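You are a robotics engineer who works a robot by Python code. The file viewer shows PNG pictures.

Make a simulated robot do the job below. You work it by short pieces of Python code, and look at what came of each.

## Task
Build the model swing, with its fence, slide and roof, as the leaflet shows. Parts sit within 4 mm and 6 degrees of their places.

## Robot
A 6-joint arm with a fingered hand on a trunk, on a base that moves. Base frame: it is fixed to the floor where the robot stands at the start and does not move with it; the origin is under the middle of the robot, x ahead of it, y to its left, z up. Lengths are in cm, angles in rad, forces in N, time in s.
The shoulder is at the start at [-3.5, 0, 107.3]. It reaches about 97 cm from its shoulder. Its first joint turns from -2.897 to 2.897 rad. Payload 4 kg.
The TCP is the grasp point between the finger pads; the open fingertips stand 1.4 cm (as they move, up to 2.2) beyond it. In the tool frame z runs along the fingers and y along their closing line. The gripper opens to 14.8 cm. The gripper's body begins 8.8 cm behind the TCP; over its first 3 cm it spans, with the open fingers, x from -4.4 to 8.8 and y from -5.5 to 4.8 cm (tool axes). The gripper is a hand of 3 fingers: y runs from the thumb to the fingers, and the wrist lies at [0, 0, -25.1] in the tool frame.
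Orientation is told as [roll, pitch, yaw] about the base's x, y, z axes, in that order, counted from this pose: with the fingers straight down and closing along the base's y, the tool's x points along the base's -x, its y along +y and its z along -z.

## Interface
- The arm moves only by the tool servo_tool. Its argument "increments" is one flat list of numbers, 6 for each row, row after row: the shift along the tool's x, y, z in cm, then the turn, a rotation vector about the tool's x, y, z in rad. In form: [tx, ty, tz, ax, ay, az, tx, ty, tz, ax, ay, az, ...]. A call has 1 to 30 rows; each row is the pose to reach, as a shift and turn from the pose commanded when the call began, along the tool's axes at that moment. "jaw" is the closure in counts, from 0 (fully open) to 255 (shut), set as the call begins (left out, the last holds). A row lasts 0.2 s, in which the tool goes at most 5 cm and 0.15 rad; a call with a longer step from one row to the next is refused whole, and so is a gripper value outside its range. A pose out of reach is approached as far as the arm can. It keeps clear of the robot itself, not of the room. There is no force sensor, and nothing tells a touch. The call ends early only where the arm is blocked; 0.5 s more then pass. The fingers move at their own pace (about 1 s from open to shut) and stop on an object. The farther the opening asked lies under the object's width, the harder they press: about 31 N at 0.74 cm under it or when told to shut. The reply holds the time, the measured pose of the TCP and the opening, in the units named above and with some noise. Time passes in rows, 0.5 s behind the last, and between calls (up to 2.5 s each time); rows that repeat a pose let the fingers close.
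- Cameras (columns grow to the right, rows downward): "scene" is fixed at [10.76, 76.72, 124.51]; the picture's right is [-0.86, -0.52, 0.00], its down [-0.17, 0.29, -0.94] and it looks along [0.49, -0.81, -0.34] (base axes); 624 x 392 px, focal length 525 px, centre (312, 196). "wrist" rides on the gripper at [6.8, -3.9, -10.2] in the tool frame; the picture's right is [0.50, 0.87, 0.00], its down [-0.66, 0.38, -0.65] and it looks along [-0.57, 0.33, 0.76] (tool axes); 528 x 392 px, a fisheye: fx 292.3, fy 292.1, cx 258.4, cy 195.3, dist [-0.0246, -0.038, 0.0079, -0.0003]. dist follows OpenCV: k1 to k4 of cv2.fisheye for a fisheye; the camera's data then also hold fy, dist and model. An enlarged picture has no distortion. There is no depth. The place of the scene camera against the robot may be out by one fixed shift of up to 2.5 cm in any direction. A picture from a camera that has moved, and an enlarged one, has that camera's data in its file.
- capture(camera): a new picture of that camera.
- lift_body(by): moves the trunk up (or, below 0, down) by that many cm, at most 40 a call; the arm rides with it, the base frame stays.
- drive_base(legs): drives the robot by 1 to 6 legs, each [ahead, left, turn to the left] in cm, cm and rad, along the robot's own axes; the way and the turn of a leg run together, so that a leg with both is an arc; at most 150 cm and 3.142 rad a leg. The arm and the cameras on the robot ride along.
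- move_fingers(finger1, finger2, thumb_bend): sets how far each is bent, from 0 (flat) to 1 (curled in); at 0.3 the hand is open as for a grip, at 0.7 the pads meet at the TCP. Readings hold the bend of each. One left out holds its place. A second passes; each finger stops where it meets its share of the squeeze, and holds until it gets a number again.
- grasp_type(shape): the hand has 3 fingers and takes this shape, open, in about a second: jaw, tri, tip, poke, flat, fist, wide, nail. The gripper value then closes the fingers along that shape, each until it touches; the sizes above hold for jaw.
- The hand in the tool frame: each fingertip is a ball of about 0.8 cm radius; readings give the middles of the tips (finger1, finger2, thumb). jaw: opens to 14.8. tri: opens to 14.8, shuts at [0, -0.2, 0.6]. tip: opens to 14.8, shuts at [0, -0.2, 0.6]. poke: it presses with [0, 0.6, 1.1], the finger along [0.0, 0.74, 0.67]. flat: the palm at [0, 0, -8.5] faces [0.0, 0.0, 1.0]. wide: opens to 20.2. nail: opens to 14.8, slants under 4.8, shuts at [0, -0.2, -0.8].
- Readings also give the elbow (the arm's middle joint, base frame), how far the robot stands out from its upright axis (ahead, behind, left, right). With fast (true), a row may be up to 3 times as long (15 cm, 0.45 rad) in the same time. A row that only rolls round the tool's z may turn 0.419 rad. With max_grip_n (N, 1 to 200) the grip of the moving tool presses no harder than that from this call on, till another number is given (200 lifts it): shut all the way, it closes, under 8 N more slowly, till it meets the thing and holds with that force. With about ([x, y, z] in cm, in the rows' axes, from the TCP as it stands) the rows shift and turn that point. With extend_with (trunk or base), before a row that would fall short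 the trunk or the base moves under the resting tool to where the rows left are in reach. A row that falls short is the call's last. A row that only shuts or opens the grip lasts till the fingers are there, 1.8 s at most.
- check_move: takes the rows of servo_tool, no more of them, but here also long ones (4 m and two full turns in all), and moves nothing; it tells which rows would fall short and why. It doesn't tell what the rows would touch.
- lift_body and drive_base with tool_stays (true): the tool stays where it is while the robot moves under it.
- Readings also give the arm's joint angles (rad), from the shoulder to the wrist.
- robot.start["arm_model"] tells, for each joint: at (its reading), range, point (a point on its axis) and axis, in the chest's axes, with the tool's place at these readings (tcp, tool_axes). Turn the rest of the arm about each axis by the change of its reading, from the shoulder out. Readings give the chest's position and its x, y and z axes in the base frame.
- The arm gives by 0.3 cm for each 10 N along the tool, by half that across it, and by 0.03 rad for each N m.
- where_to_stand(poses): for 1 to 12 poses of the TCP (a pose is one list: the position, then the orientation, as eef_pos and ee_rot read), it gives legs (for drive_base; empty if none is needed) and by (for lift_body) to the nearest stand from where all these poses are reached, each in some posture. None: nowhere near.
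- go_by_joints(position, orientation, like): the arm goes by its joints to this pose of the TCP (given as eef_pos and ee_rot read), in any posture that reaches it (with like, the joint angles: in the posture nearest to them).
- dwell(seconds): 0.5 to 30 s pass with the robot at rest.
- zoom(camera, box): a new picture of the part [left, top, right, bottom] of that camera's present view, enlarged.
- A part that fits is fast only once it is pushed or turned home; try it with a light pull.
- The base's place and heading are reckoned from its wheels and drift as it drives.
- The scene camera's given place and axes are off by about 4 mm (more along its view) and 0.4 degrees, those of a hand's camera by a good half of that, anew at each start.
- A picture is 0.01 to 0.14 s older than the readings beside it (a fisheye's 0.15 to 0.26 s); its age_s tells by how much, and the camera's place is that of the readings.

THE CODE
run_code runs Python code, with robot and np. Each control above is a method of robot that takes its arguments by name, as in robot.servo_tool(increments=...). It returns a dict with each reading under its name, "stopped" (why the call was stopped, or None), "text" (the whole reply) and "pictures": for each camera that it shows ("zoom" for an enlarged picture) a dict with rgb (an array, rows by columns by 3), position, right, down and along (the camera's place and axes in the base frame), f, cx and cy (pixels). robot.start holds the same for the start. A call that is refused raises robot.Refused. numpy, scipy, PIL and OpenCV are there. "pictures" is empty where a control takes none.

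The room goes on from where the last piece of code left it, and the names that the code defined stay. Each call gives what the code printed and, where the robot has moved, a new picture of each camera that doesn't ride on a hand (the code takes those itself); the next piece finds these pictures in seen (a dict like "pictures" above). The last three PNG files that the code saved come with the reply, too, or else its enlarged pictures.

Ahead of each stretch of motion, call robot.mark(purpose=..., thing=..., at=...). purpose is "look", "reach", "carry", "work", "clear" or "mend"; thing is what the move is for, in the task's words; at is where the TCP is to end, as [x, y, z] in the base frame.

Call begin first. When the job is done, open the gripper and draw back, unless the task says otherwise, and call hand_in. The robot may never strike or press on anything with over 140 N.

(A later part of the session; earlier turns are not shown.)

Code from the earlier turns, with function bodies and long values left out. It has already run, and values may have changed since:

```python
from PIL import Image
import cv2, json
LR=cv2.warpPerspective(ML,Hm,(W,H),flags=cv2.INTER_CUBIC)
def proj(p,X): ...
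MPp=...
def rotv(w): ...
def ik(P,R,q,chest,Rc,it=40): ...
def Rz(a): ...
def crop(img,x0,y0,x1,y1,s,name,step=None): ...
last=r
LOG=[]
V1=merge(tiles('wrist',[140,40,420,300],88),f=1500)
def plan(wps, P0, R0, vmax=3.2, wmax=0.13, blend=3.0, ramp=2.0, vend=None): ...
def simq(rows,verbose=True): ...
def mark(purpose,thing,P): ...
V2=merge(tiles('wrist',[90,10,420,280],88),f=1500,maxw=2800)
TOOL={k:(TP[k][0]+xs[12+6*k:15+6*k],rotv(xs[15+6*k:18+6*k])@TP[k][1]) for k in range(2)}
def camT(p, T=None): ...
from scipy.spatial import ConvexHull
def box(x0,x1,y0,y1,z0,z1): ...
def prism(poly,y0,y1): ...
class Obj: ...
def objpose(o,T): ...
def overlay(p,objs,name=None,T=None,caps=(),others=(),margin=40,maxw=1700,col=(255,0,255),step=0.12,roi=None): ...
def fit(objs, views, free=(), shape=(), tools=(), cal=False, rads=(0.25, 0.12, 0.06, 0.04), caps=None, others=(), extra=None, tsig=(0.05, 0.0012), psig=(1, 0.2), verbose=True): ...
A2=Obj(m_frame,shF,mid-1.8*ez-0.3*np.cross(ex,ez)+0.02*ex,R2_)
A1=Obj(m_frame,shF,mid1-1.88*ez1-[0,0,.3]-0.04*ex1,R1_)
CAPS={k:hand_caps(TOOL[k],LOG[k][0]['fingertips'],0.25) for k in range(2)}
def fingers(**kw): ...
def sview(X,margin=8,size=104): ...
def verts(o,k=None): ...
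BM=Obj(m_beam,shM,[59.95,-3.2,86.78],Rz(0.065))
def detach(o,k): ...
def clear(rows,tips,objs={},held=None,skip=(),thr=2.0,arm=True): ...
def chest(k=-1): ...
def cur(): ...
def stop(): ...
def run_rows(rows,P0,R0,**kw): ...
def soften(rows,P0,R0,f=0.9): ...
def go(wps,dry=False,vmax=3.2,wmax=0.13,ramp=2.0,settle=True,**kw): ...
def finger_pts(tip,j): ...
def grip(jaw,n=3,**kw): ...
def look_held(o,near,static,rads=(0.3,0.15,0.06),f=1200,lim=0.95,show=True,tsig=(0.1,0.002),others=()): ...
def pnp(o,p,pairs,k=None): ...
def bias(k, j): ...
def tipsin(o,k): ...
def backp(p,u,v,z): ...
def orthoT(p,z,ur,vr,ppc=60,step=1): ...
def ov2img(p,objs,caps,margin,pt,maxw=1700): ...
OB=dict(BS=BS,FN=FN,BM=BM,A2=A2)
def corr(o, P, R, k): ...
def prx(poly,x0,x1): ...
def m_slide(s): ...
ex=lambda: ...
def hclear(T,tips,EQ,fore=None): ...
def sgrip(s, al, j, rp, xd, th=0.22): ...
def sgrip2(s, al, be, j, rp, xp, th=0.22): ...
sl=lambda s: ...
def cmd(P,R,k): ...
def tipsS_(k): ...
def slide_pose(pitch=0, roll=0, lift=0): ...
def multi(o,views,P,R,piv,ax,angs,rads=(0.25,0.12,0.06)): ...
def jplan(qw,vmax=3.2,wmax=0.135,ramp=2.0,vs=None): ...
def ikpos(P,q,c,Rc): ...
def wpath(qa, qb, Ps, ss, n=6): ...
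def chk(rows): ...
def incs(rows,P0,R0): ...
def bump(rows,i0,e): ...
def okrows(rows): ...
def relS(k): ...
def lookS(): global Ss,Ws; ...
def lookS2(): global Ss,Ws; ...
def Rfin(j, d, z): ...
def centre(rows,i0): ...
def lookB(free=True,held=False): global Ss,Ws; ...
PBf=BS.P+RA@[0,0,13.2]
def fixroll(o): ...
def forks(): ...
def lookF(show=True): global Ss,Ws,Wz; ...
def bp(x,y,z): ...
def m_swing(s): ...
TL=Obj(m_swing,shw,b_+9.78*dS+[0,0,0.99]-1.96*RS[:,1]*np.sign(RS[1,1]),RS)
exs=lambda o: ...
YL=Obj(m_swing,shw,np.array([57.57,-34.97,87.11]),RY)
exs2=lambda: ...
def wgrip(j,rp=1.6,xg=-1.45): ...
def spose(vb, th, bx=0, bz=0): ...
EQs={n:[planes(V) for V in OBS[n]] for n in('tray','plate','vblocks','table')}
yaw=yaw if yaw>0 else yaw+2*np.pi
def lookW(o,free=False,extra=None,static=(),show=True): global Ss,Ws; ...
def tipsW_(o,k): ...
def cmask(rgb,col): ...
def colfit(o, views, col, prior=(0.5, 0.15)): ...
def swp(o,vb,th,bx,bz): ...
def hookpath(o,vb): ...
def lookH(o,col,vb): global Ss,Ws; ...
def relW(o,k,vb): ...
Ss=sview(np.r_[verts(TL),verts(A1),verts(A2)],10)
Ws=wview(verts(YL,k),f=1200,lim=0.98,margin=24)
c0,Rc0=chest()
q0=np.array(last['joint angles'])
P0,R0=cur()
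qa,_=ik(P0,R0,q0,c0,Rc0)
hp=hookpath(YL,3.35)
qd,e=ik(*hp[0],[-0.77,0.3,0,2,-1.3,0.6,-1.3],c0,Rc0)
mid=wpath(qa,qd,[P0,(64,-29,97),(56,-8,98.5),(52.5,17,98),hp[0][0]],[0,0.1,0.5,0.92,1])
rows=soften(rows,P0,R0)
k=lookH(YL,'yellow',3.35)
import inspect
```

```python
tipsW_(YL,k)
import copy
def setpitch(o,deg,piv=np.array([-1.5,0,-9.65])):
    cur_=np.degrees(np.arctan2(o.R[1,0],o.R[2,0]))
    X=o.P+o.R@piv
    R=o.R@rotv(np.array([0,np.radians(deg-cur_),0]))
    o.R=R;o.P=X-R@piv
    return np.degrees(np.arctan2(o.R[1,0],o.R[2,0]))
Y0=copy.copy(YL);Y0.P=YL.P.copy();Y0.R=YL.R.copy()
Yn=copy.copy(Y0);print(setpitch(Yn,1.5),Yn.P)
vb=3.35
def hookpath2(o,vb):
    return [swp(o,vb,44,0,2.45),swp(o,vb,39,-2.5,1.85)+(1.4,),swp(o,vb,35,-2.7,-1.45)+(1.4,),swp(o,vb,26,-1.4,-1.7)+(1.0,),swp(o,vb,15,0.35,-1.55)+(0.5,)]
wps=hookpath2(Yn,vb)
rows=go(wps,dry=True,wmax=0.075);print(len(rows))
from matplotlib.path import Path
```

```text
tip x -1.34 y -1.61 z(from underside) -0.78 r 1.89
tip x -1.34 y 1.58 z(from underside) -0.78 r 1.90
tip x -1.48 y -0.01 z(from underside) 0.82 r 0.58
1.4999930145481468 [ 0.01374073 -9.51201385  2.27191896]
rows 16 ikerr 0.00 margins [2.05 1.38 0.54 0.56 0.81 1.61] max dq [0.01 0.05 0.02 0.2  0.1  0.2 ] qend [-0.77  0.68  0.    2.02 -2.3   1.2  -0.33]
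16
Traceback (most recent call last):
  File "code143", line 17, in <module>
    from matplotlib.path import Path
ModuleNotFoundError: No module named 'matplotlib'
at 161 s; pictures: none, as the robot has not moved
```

```python
def prof(o):
    V=o.fn(o.sh);return [np.array(v) for v in V]
def beamdist(o,T):
    P,R=objpose(o,T);B=PBf+[0,vb,0];b=(R.T@(B-P))
    best=9
    for V in o.fn(o.sh)[:4]:
        V=np.array(V);h=ConvexHull(V[:,[0,2]]);pts=V[:,[0,2]][h.vertices]
        d=cv2.pointPolygonTest((pts*1000).astype(np.float32),tuple((b[[0,2]]*1000).astype(float)),True)/1000
        best=min(best,-d-0.4)
    return round(best,2),b[[0,2]].round(2)
for dg in(-3,1.5,7):
    o=copy.copy(Y0);setpitch(o,dg);print(dg,[beamdist(o,T)[0] for T in rows])
tipsY=np.array(LOG[k][0]['fingertips'])
clear(rows,tipsY,{n:x for n,x in OB.items()},held=Yn,thr=1.5)
for T in rows[::3]+[rows[-1]]: print(hclear(T,tipsY,EQs))
```

```text
-3 [2.79, 2.15, 1.44, 0.95, 0.63, 0.7, 0.64, 0.54, 0.67, 0.71, 0.64, 0.36, -0.28, -0.57, -0.44, -0.43]
1.5 [2.42, 1.85, 1.31, 0.94, 0.96, 1.27, 1.43, 1.3, 1.32, 1.18, 0.83, 0.61, 0.35, -0.14, -0.27, -0.29]
7 [2.28, 1.76, 1.39, 1.34, 1.63, 2.19, 2.35, 2.22, 2.15, 1.9, 1.41, 0.9, 0.5, 0.42, 0.43, 0.43]
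clearance: {('BM', 'held'): (0.58, 11, 'held'), ('BS', 'hand'): (1.23, 6, 'f1.2'), ('A2', 'hand'): (0.93, 11, 'f1.2')}
{'tray': (8.43, 'f1.2'), 'plate': (7.3, 'f1.2'), 'vblocks': (6.81, 'f1.2'), 'table': (9.61, 'f1.2'), 'BS': (6.82, 'f2.2'), 'A1': (8.38, 'f0.2'), 'A2': (7.14, 'f2.2'), 'SLD': (9.87, 'f2.1')}
{'tray': (5.23, 'f1.2'), 'plate': (4.1, 'f1.2'), 'vblocks': (3.61, 'f1.2'), 'table': (6.41, 'f1.2'), 'BS': (3.76, 'f2.2'), 'A1': (6.72, 'f0.1'), 'A2': (4.02, 'f2.2'), 'SLD': (8.29, 'f0.2')}
{'tray': (3.81, 'f1.2'), 'plate': (2.68, 'f1.2'), 'vblocks': (2.31, 'f1.2'), 'table': (4.99, 'f1.2'), 'BS': (1.23, 'f1.2'), 'A1': (5.45, 'f0.1'), 'A2': (1.65, 'f1.2'), 'SLD': (6.35, 'f0.1')}
{'tray': (5.52, 'f1.2'), 'plate': (4.39, 'f1.2'), 'vblocks': (3.94, 'f1.1'), 'table': (6.7, 'f1.2'), 'BS': (2.94, 'f1.2'), 'A1': (5.06, 'f0.0'), 'A2': (0.91, 'f1.2'), 'SLD': (5.69, 'f0.1')}
{'tray': (5.06, 'f1.0'), 'plate': (3.93, 'f1.0'), 'vblocks': (3.44, 'f1.0'), 'table': (6.24, 'f1.0'), 'BS': (2.55, 'f1.1'), 'A1': (5.08, 'f0.0'), 'A2': (0.91, 'f1.2'), 'SLD': (5.69, 'f0.1')}
{'tray': (4.63, 'f1.0'), 'plate': (3.5, 'f1.0'), 'vblocks': (3.01, 'f1.0'), 'table': (5.81, 'f1.0'), 'BS': (2.22, 'f1.1'), 'A1': (5.08, 'f0.0'), 'A2': (0.91, 'f1.2'), 'SLD': (5.69, 'f0.1')}
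{'tray': (4.63, 'f1.0'), 'plate': (3.5, 'f1.0'), 'vblocks': (3.01, 'f1.0'), 'table': (5.81, 'f1.0'), 'BS': (2.22, 'f1.1'), 'A1': (5.08, 'f0.0'), 'A2': (0.91, 'f1.2'), 'SLD': (5.69, 'f0.1')}
at 161 s; pictures: none, as the robot has not moved
```

```python
setpitch(YL,1.5)
wps=hookpath2(YL,vb);wps[-1]=swp(YL,vb,15,0.25,-1.55)+(0.5,)
go(wps,wmax=0.075)
k=lookH(YL,'yellow',3.35)
print(np.degrees(np.arctan2(YL.R[1,0],YL.R[2,0])))
```

```text
rows 16 ikerr 0.00 margins [2.05 1.38 0.54 0.56 0.81 1.61] max dq [0.01 0.05 0.02 0.2  0.1  0.2 ] qend [-0.77  0.68  0.    2.02 -2.3   1.2  -0.33]
t 164.9 at [64.79 24.5  93.27] err [-0.03  0.02 -0.03] [0.004 0.001 0.003] w 0.9 bend [0.64, 0.64, 0.69] chest z 107.79
fit: [(312, 0.008)]
 tool 73 [64.8  24.56 93.27] [0.01 0.07 0.  ] [-0.0021  0.0007 -0.0007]
colfit [ 0.263  0.215  0.454 -0.049  0.008  0.02 ] rms 0.04
beam in hooks [array([-0.08, -1.38]), array([-0.06, -1.4 ])] v err 0.08 seat v err 0.13 rot [ 0.3 17.1 -0.1]
colfit [ 0.04   0.079 -0.022 -0.001 -0.007 -0.009] rms 0.007
beam in hooks [array([-0.05, -1.3 ]), array([-0.02, -1.29])] v err 0.07 seat v err 0.06 rot [-0.  16.6  0.1]
tip x -1.46 y -1.58 z(from underside) -0.64 r 1.89
tip x -1.46 y 1.61 z(from underside) -0.65 r 1.90
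tip x -1.64 y 0.03 z(from underside) 1.20 r 0.82
2.9949677144222115
at 165 s; pictures: scene, b.png, a.png
```

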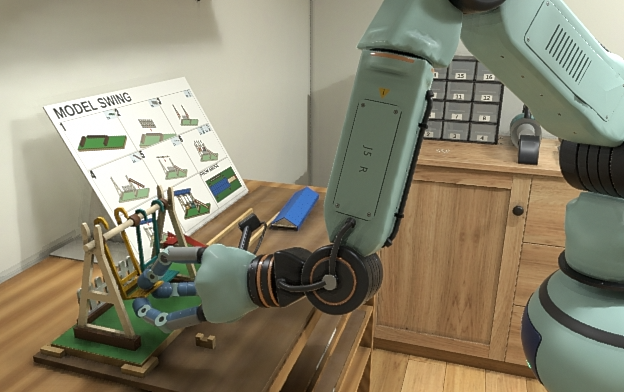

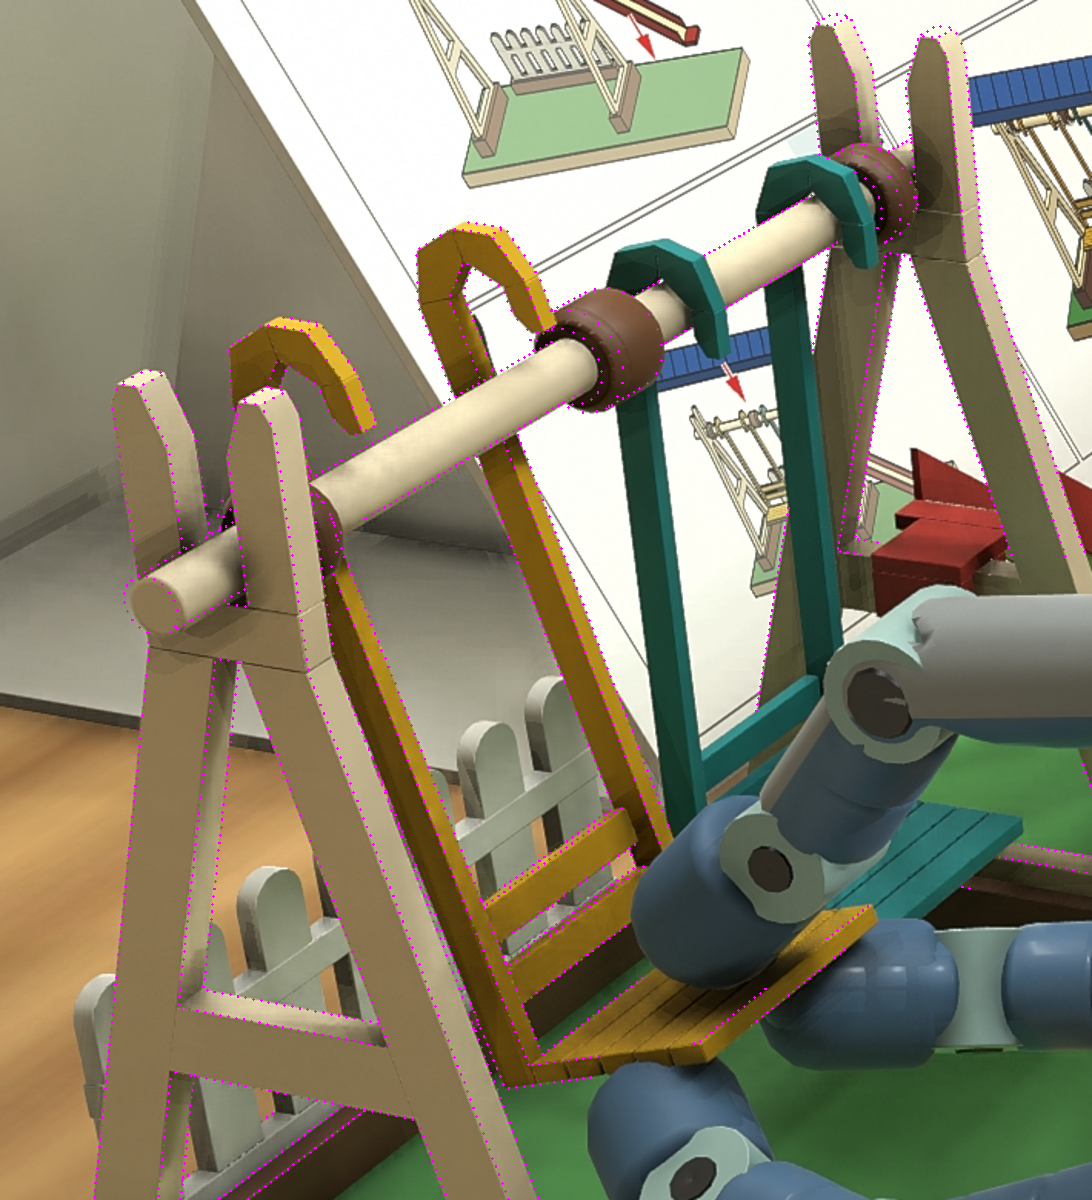

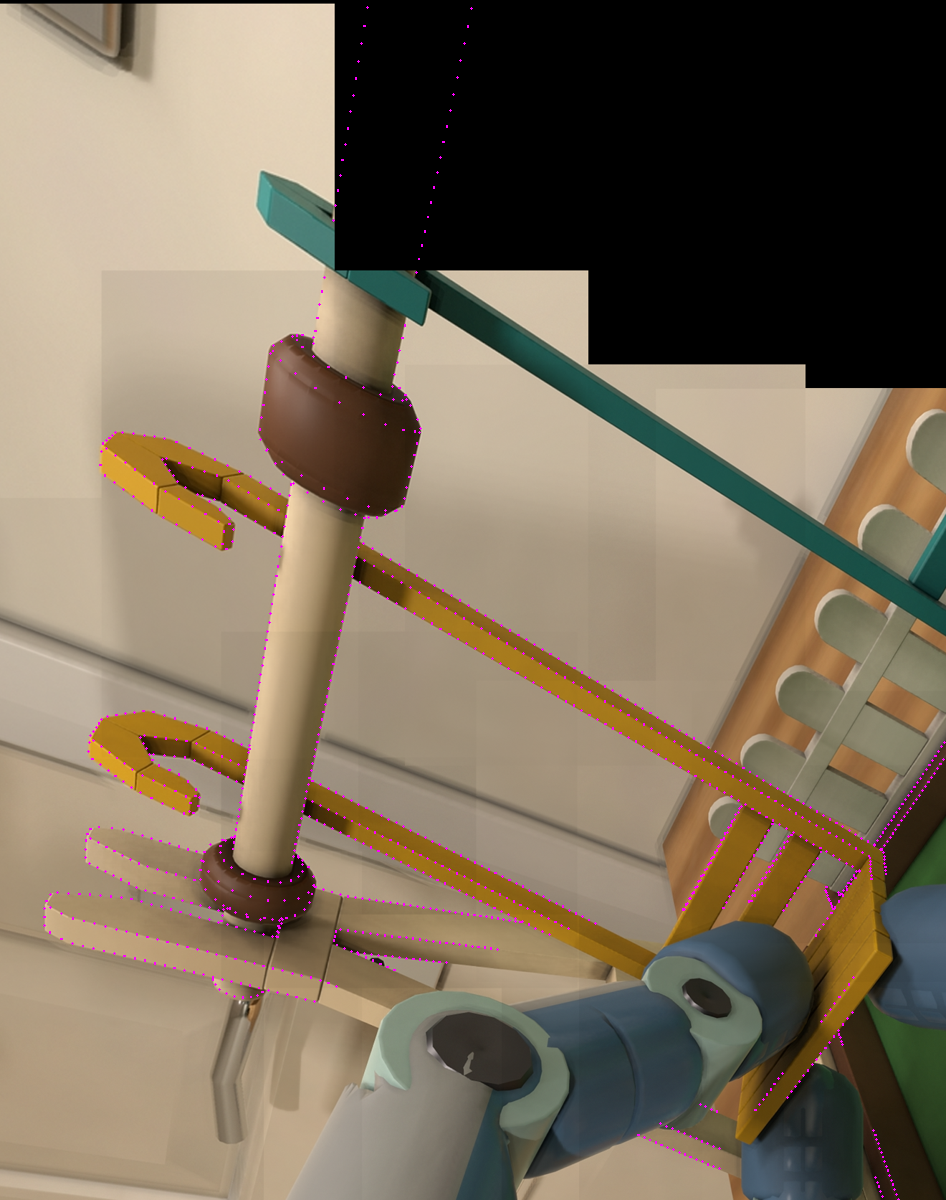

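```python
Rs=objpose(YL,TOOL[k])[1];P0,R0=cur()
go([(P0-1.3*Rs[:,2]-0.15*Rs[:,0],R0,0.35)])
k=lookH(YL,'yellow',3.35)
```

```text
rows 7 ikerr 0.00 margins [2.08 1.35 0.54 0.56 0.79 2.68] max dq [0.   0.01 0.   0.   0.01 0.01] qend [-0.78  0.71  0.    2.02 -2.31  1.22 -0.3 ]
t 166.4 at [64.3  24.43 92.06] err [ 0.02 -0.13 -0.01] [ 0.002 -0.     0.001] w 0.82 bend [0.64, 0.64, 0.7] chest z 107.79
fit: [(351, 0.008)]
 tool 74 [64.38 24.5  92.08] [0.08 0.07 0.02] [-0.0007 -0.0003 -0.0019]
colfit [ 0.253  0.076  0.162 -0.011  0.007  0.012] rms 0.018
beam in hooks [array([ 0.13, -0.05]), array([ 0.15, -0.07])] v err 0.01 seat v err 0.05 rot [ 0.3 16.5 -0.1]
colfit [ 0.027 -0.049  0.089 -0.007 -0.008 -0.006] rms 0.007
beam in hooks [array([ 0.06, -0.11]), array([ 0.09, -0.11])] v err -0.01 seat v err 0.0 rot [ 0.1 16.4  0. ]
tip x -1.44 y -1.59 z(from underside) -0.71 r 1.89
tip x -1.45 y 1.60 z(from underside) -0.71 r 1.90
tip x -1.53 y 0.02 z(from underside) 0.88 r 0.56
at 166 s; pictures: scene, b.png, a.png
```

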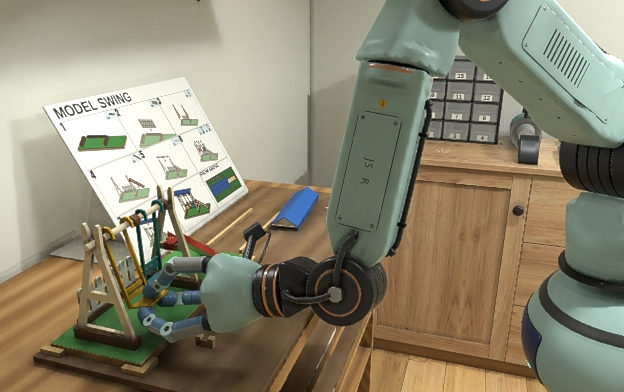

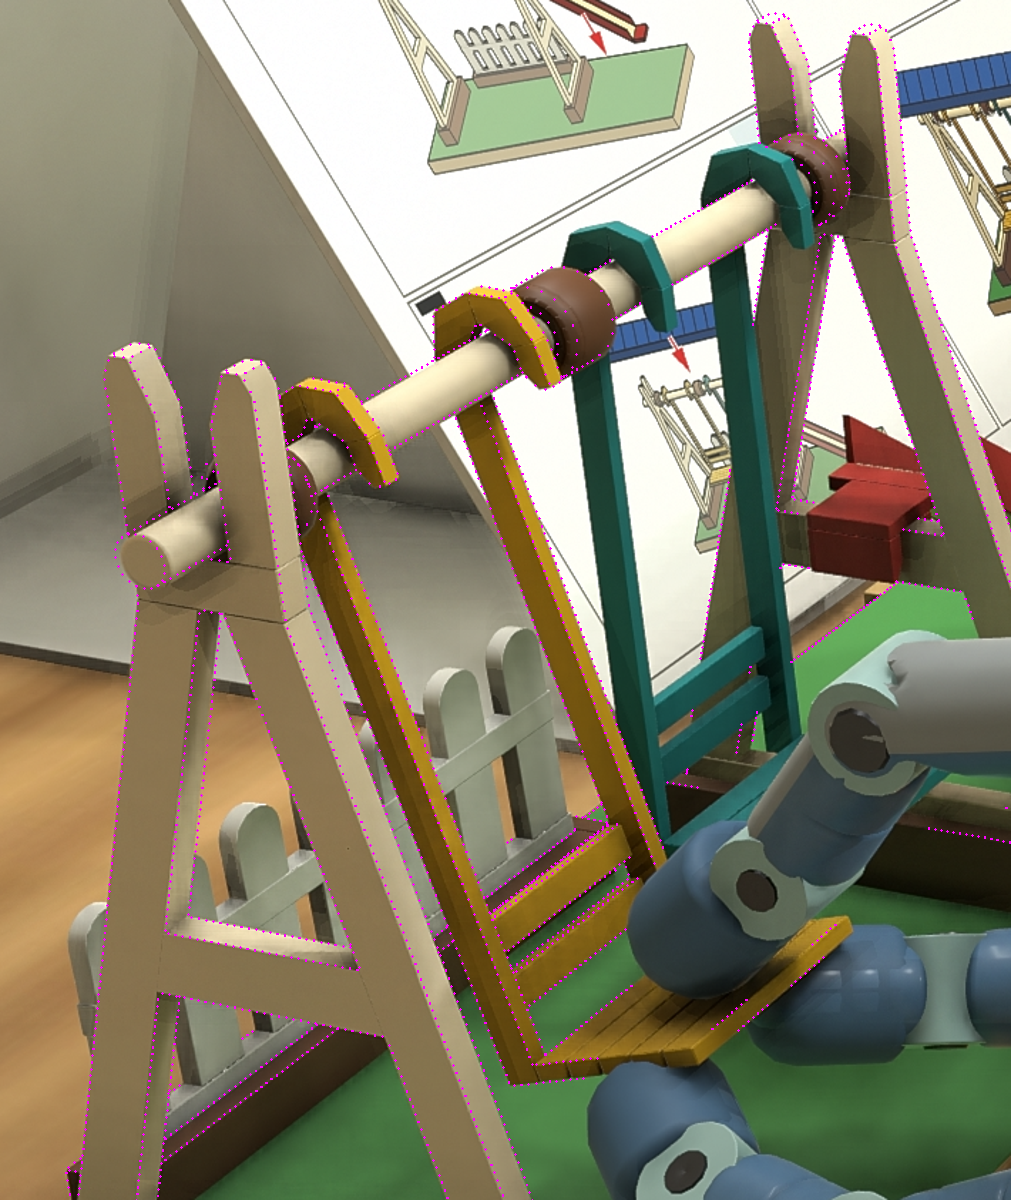

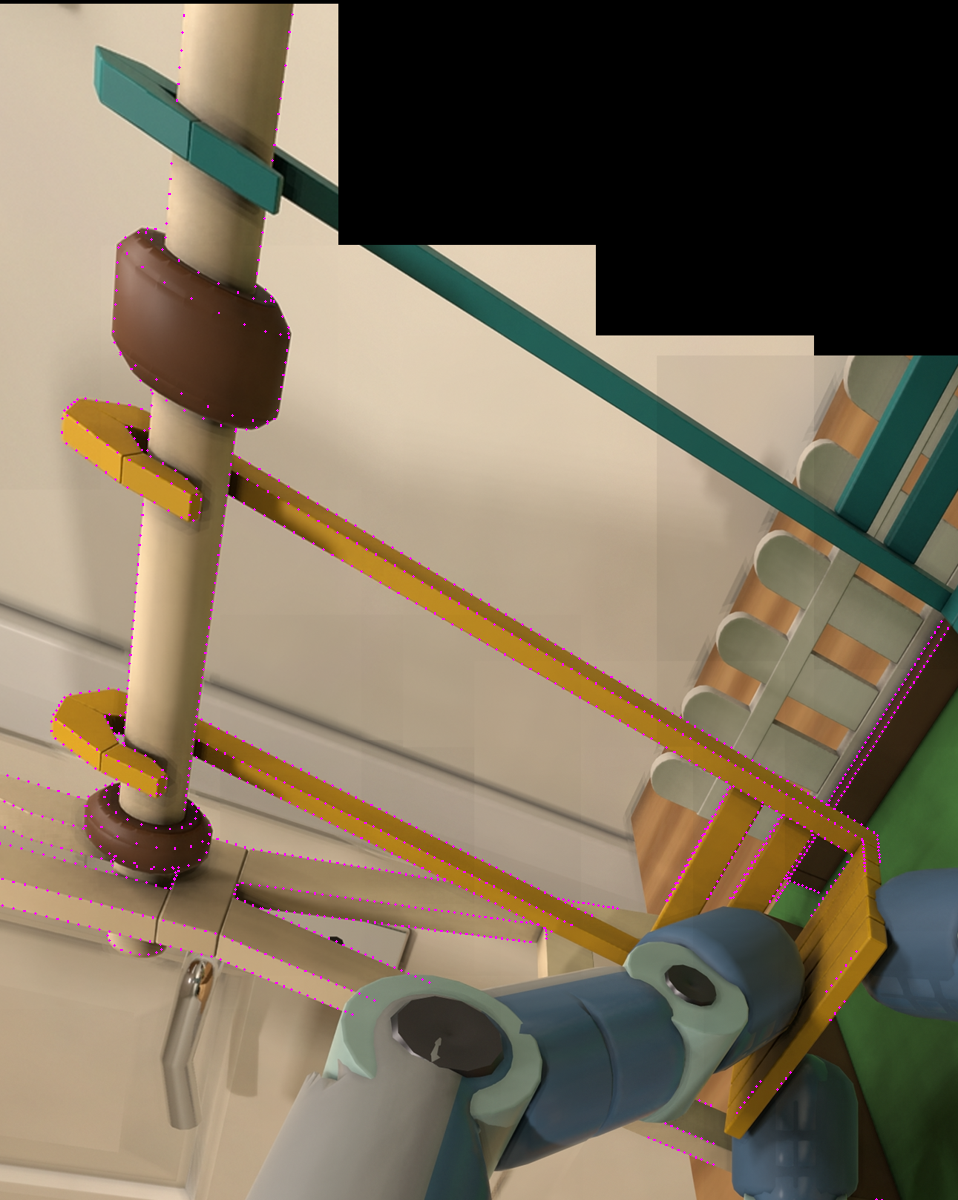

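```python
Rs=objpose(YL,TOOL[k])[1];P0,R0=cur()
rowsR=[(P0-d*Rs[:,2],R0) for d in(0.22,0.47,0.66,0.70,0.70)]
Pz=rowsR[-1][0]
rows2=soften(plan([(Pz-3.2*Rs[:,0],R0)],Pz,R0,1.2,0.1,ramp=2.0),Pz,R0)
tipsY=np.array(LOG[k][0]['fingertips'])
for T in [cur(),rowsR[-1]]+rows2: print(T[0].round(2),hclear(T,tipsY,EQs))
clear(rowsR+rows2,tipsY,OB,thr=1.5)
```

```text
[64.38 24.5  92.08] {'tray': (3.39, 'f0.0'), 'plate': (2.26, 'f0.0'), 'vblocks': (1.77, 'f0.0'), 'table': (4.57, 'f0.0'), 'BS': (1.08, 'f1.1'), 'A1': (5.13, 'f0.0'), 'A2': (0.89, 'f1.2'), 'SLD': (5.73, 'f0.1')}
[64.19 24.5  91.41] {'tray': (2.71, 'f0.0'), 'plate': (1.68, 'f0.1'), 'vblocks': (1.09, 'f0.0'), 'table': (3.89, 'f0.0'), 'BS': (0.63, 'f1.2'), 'A1': (5.14, 'f0.0'), 'A2': (0.79, 'f1.2'), 'SLD': (5.76, 'f0.1')}
[63.94 24.5  91.48] {'tray': (2.78, 'f0.0'), 'plate': (1.75, 'f0.1'), 'vblocks': (1.16, 'f0.0'), 'table': (3.96, 'f0.0'), 'BS': (0.71, 'f1.2'), 'A1': (5.14, 'f0.0'), 'A2': (0.88, 'f1.2'), 'SLD': (6.0, 'f0.1')}
[63.19 24.5  91.7 ] {'tray': (3.0, 'f0.0'), 'plate': (2.01, 'f0.1'), 'vblocks': (1.38, 'f0.0'), 'table': (4.18, 'f0.0'), 'BS': (1.01, 'f1.2'), 'A1': (5.24, 'f0.0'), 'A2': (1.15, 'f1.2'), 'SLD': (6.16, 'f0.1')}
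[62.12 24.5  92.01] {'tray': (3.32, 'f0.0'), 'plate': (2.37, 'f0.1'), 'vblocks': (1.7, 'f0.0'), 'table': (4.5, 'f0.0'), 'BS': (1.5, 'f1.2'), 'A1': (5.75, 'f0.1'), 'A2': (1.87, 'f1.2'), 'SLD': (6.63, 'f0.1')}
[61.36 24.49 92.23] {'tray': (3.54, 'f0.0'), 'plate': (2.63, 'f0.1'), 'vblocks': (1.92, 'f0.0'), 'table': (4.72, 'f0.0'), 'BS': (2.17, 'f1.2'), 'A1': (5.91, 'f0.1'), 'A2': (2.63, 'f1.2'), 'SLD': (6.95, 'f0.2')}
[61.14 24.49 92.3 ] {'tray': (3.6, 'f0.0'), 'plate': (2.7, 'f0.1'), 'vblocks': (1.98, 'f0.0'), 'table': (4.78, 'f0.0'), 'BS': (2.39, 'f1.2'), 'A1': (6.13, 'f0.1'), 'A2': (2.85, 'f1.2'), 'SLD': (7.0, 'f0.2')}
[61.12 24.49 92.3 ] {'tray': (3.61, 'f0.0'), 'plate': (2.71, 'f0.1'), 'vblocks': (1.99, 'f0.0'), 'table': (4.79, 'f0.0'), 'BS': (2.42, 'f1.2'), 'A1': (6.13, 'f0.1'), 'A2': (2.87, 'f1.2'), 'SLD': (7.02, 'f0.2')}
clearance: {('BS', 'hand'): (0.73, 3, 'f1.2'), ('A2', 'hand'): (0.89, 4, 'f1.2'), ('vblocks', 'hand'): (1.09, 3, 'f0.0')}
at 166 s; pictures: none, as the robot has not moved
```

```python
detach(YL,k);OB['YL']=YL
mark('clear','yellow swing',rows2[-1][0])
fingers(thumb_bend=0.625)
run_rows(rowsR+rows2,P0,R0)
k=stop()
YL.P,YL.R=spose(vb,0)
X=np.r_[verts(YL),verts(TL),verts(BM),verts(A1),verts(A2)]
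Ss=sview(X,10)
overlay(Ss,[YL,TL,BM],'a.png',caps=CAPS[k],margin=80,roi=X)
```

```text
None [0.64, 0.64, 0.62] [[1.59, 1.03, 0.57], [-1.6, 1.03, 0.58], [0.02, -2.2, 0.56]] 2.07 fingers
t 170.1 at [61.1  24.66 92.25] err [-0.02  0.17 -0.05] [-0.     0.001  0.002] w 2.11 bend [0.64, 0.64, 0.62] chest z 107.79
at 170 s; pictures: scene, a.png
```

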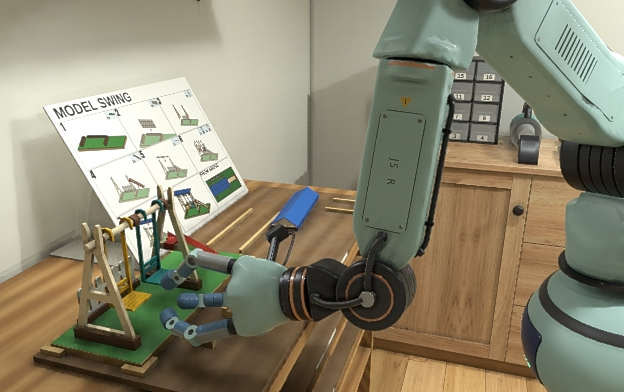

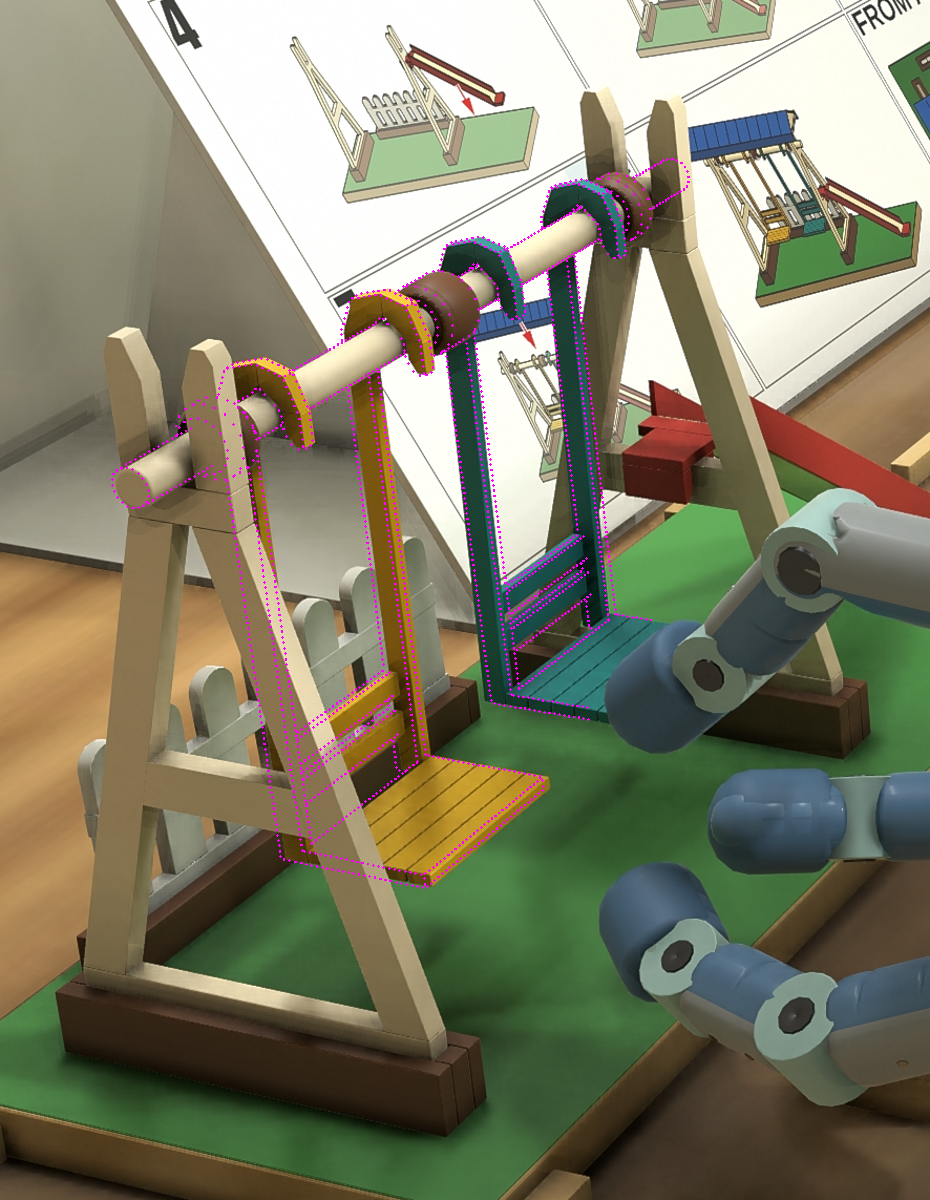

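```python
oth=[x for x in OB.values() if x is not YL]
fit([YL],[Ss],free=[YL],rads=(0.15,0.08,0.05),caps=CAPS,others=oth,verbose=False);relW(YL,k,3.35)
Xr=np.array([[u,v,z] for u in(57.5,66.5) for v in(-12.5,-33) for z in(85,89.5)])
Sr=sview(Xr,8)
print(Sr.keys(),Sr['rgb'].shape)
def cropv(p,X,name,margin=20,maxs=1100):
    px=proj(camT(p),X) if False else None
Image.fromarray(Sr['rgb']).save('a.png')
print(LR.shape if hasattr(LR,'shape') else LR.size)
```

```text
beam in hooks [array([ 0.07, -0.03]), array([ 0.1 , -0.03])] v err 0.05 seat v err 0.06 rot [ 0.   0.5 -0.1]
dict_keys(['position', 'right', 'down', 'along', 'f', 'cx', 'cy', 'rgb', 'ks']) (620, 624, 3)
(1948, 3000, 3)
at 170 s; pictures: a.png
```

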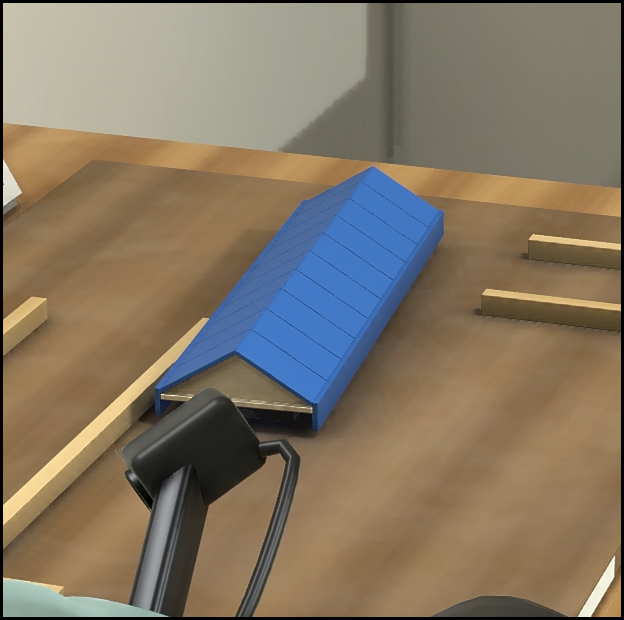

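```python
def cropv(p,X,margin=20,maxs=1100):
    q=proj(camT(p),X);h,w=p['rgb'].shape[:2]
    x0,y0=np.maximum(q.min(0)-margin,0).astype(int);x1,y1=np.minimum(q.max(0)+margin,[w,h]).astype(int)
    if x1<=x0 or y1<=y0: return None
    s=min(maxs/(x1-x0),maxs/(y1-y0),8);print(x0,y0,x1,y1,s)
    return crop(p['rgb'],x0,y0,x1,y1,s,None)
Image.fromarray(LR).crop((1450,1330,3000,1948)).save('a.png')
Image.fromarray(LR).crop((0,1330,1550,1948)).save('b.png')
Xe=np.array([[u,v,z] for u in(58,65.5) for v in(-12.5,-15) for z in(86,89)])
cropv(MPp,Xe,15).save('c.png')
```

```text
1429 261 1708 435 3.942652329749104
at 170 s; pictures: a.png, b.png, c.png
```

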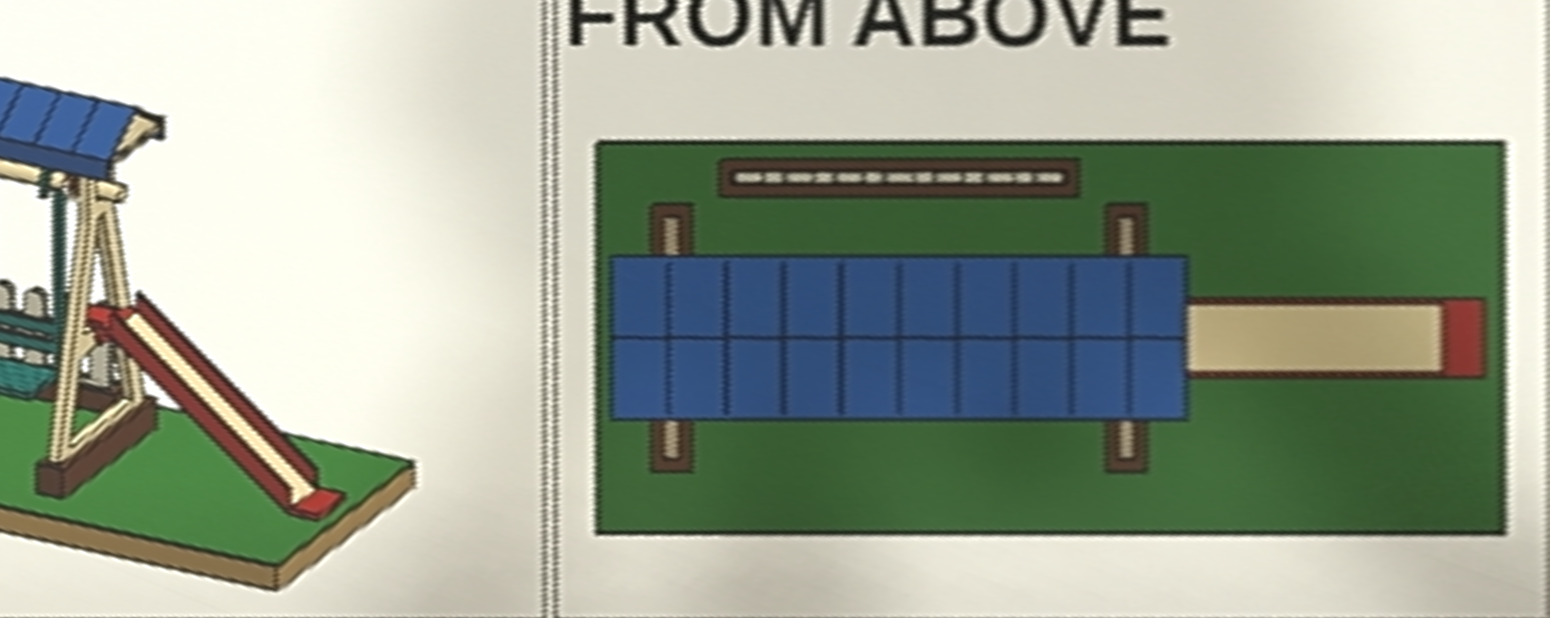

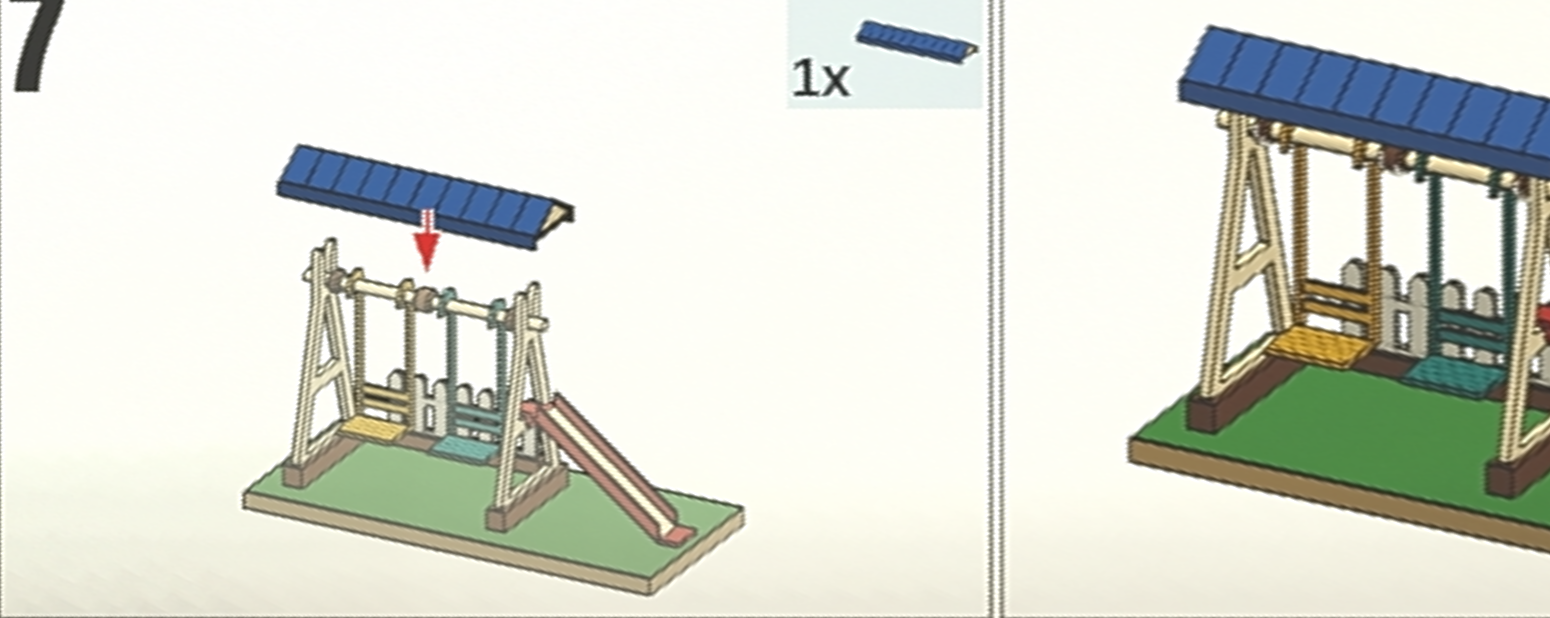

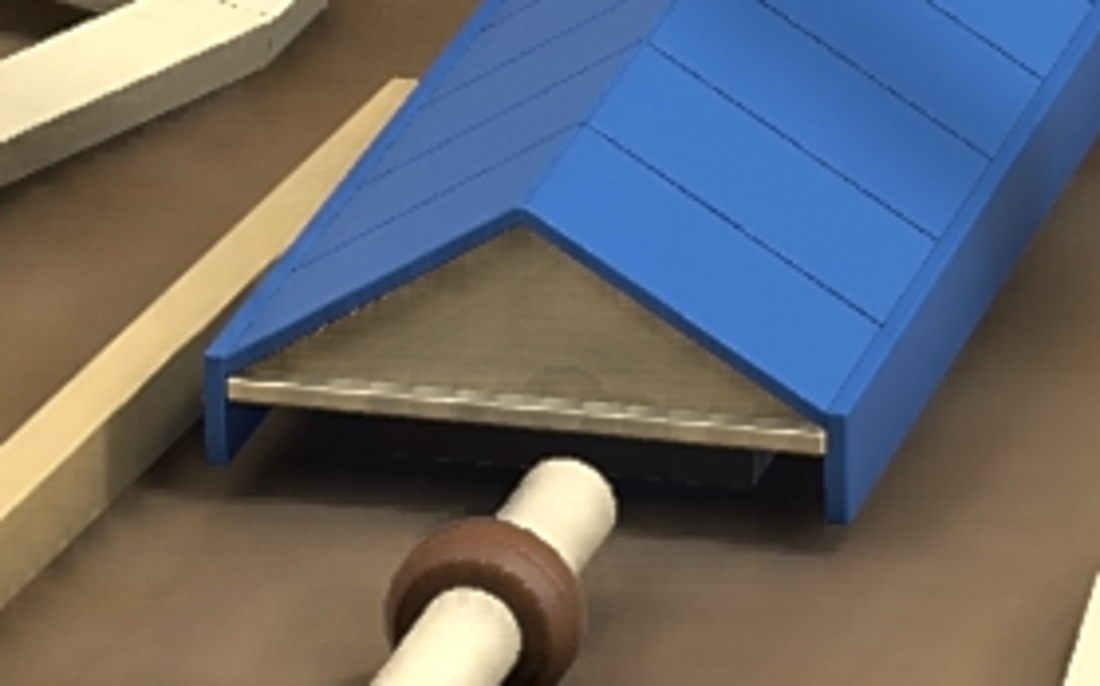

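```python
def m_roof(s):
    W=s['W'];L=s['L'];h=s['h'];H=s['H'];t=s['t']
    return [box(-W,-W+t,-L,L,0,h),box(W-t,W,-L,L,0,h),prism([(-W+t,s['zc']),(W-t,s['zc']),(W-t,h),(0,H),(-W+t,h)],-L,L)]
shR=dict(W=2.72,L=9.6,h=1.0,H=2.65,t=0.2,zc=0.65)
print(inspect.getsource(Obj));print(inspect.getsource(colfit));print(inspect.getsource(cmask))
yaw=np.radians(4.5);Rr=Rz(yaw) if callable(Rz) else None
RF=Obj(m_roof,shR,np.array([61.75,-13.15,86.1])-9.6*Rr[:,1],Rr)
print(RF.P)
vs=[]
for nm in ['MPp','V1','V2']:
    p=globals()[nm];q=proj(camT(p),verts(RF));print(nm,p['rgb'].shape,q.min(0),q.max(0),p.get('k'),p.get('ks'))
overlay(MPp,[RF],'a.png',margin=30);overlay(V1,[RF],'b.png',margin=30);overlay(V2,[RF],'c.png',margin=30)
```

```text
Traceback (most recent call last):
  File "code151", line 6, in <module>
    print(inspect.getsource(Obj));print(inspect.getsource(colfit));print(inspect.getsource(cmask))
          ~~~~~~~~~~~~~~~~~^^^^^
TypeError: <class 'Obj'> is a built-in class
at 170 s; pictures: none, as the robot has not moved
```

```python
yaw=np.radians(4.5);Rr=rotv(np.array([0,0,yaw]))
RF=Obj(m_roof,shR,np.array([61.75,-13.15,86.1])-9.6*Rr[:,1],Rr)
print(RF.P)
for nm in ['MPp','V1','V2']:
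    p=globals()[nm];q=proj(camT(p),verts(RF));print(nm,p['rgb'].shape,q.min(0),q.max(0),p.get('k'),p.get('ks'))
overlay(MPp,[RF],'a.png',margin=30);overlay(V1,[RF],'b.png',margin=30);overlay(V2,[RF],'c.png',margin=30)
```

```text
[ 62.50320732 -22.7204064   86.1       ]
MPp (1362, 2220, 3) [1481.78073686  131.65627487] [1779.46860923  402.93810995] None None
V1 (1968, 2058, 3) [484.48118851 918.08011945] [1170.51851553 1295.85314536] 0 None
V2 (2186, 2800, 3) [ -884.34759403 -1235.93219705] [1496.77570424  727.72372399] 1 None
at 170 s; pictures: a.png, b.png, c.png
```

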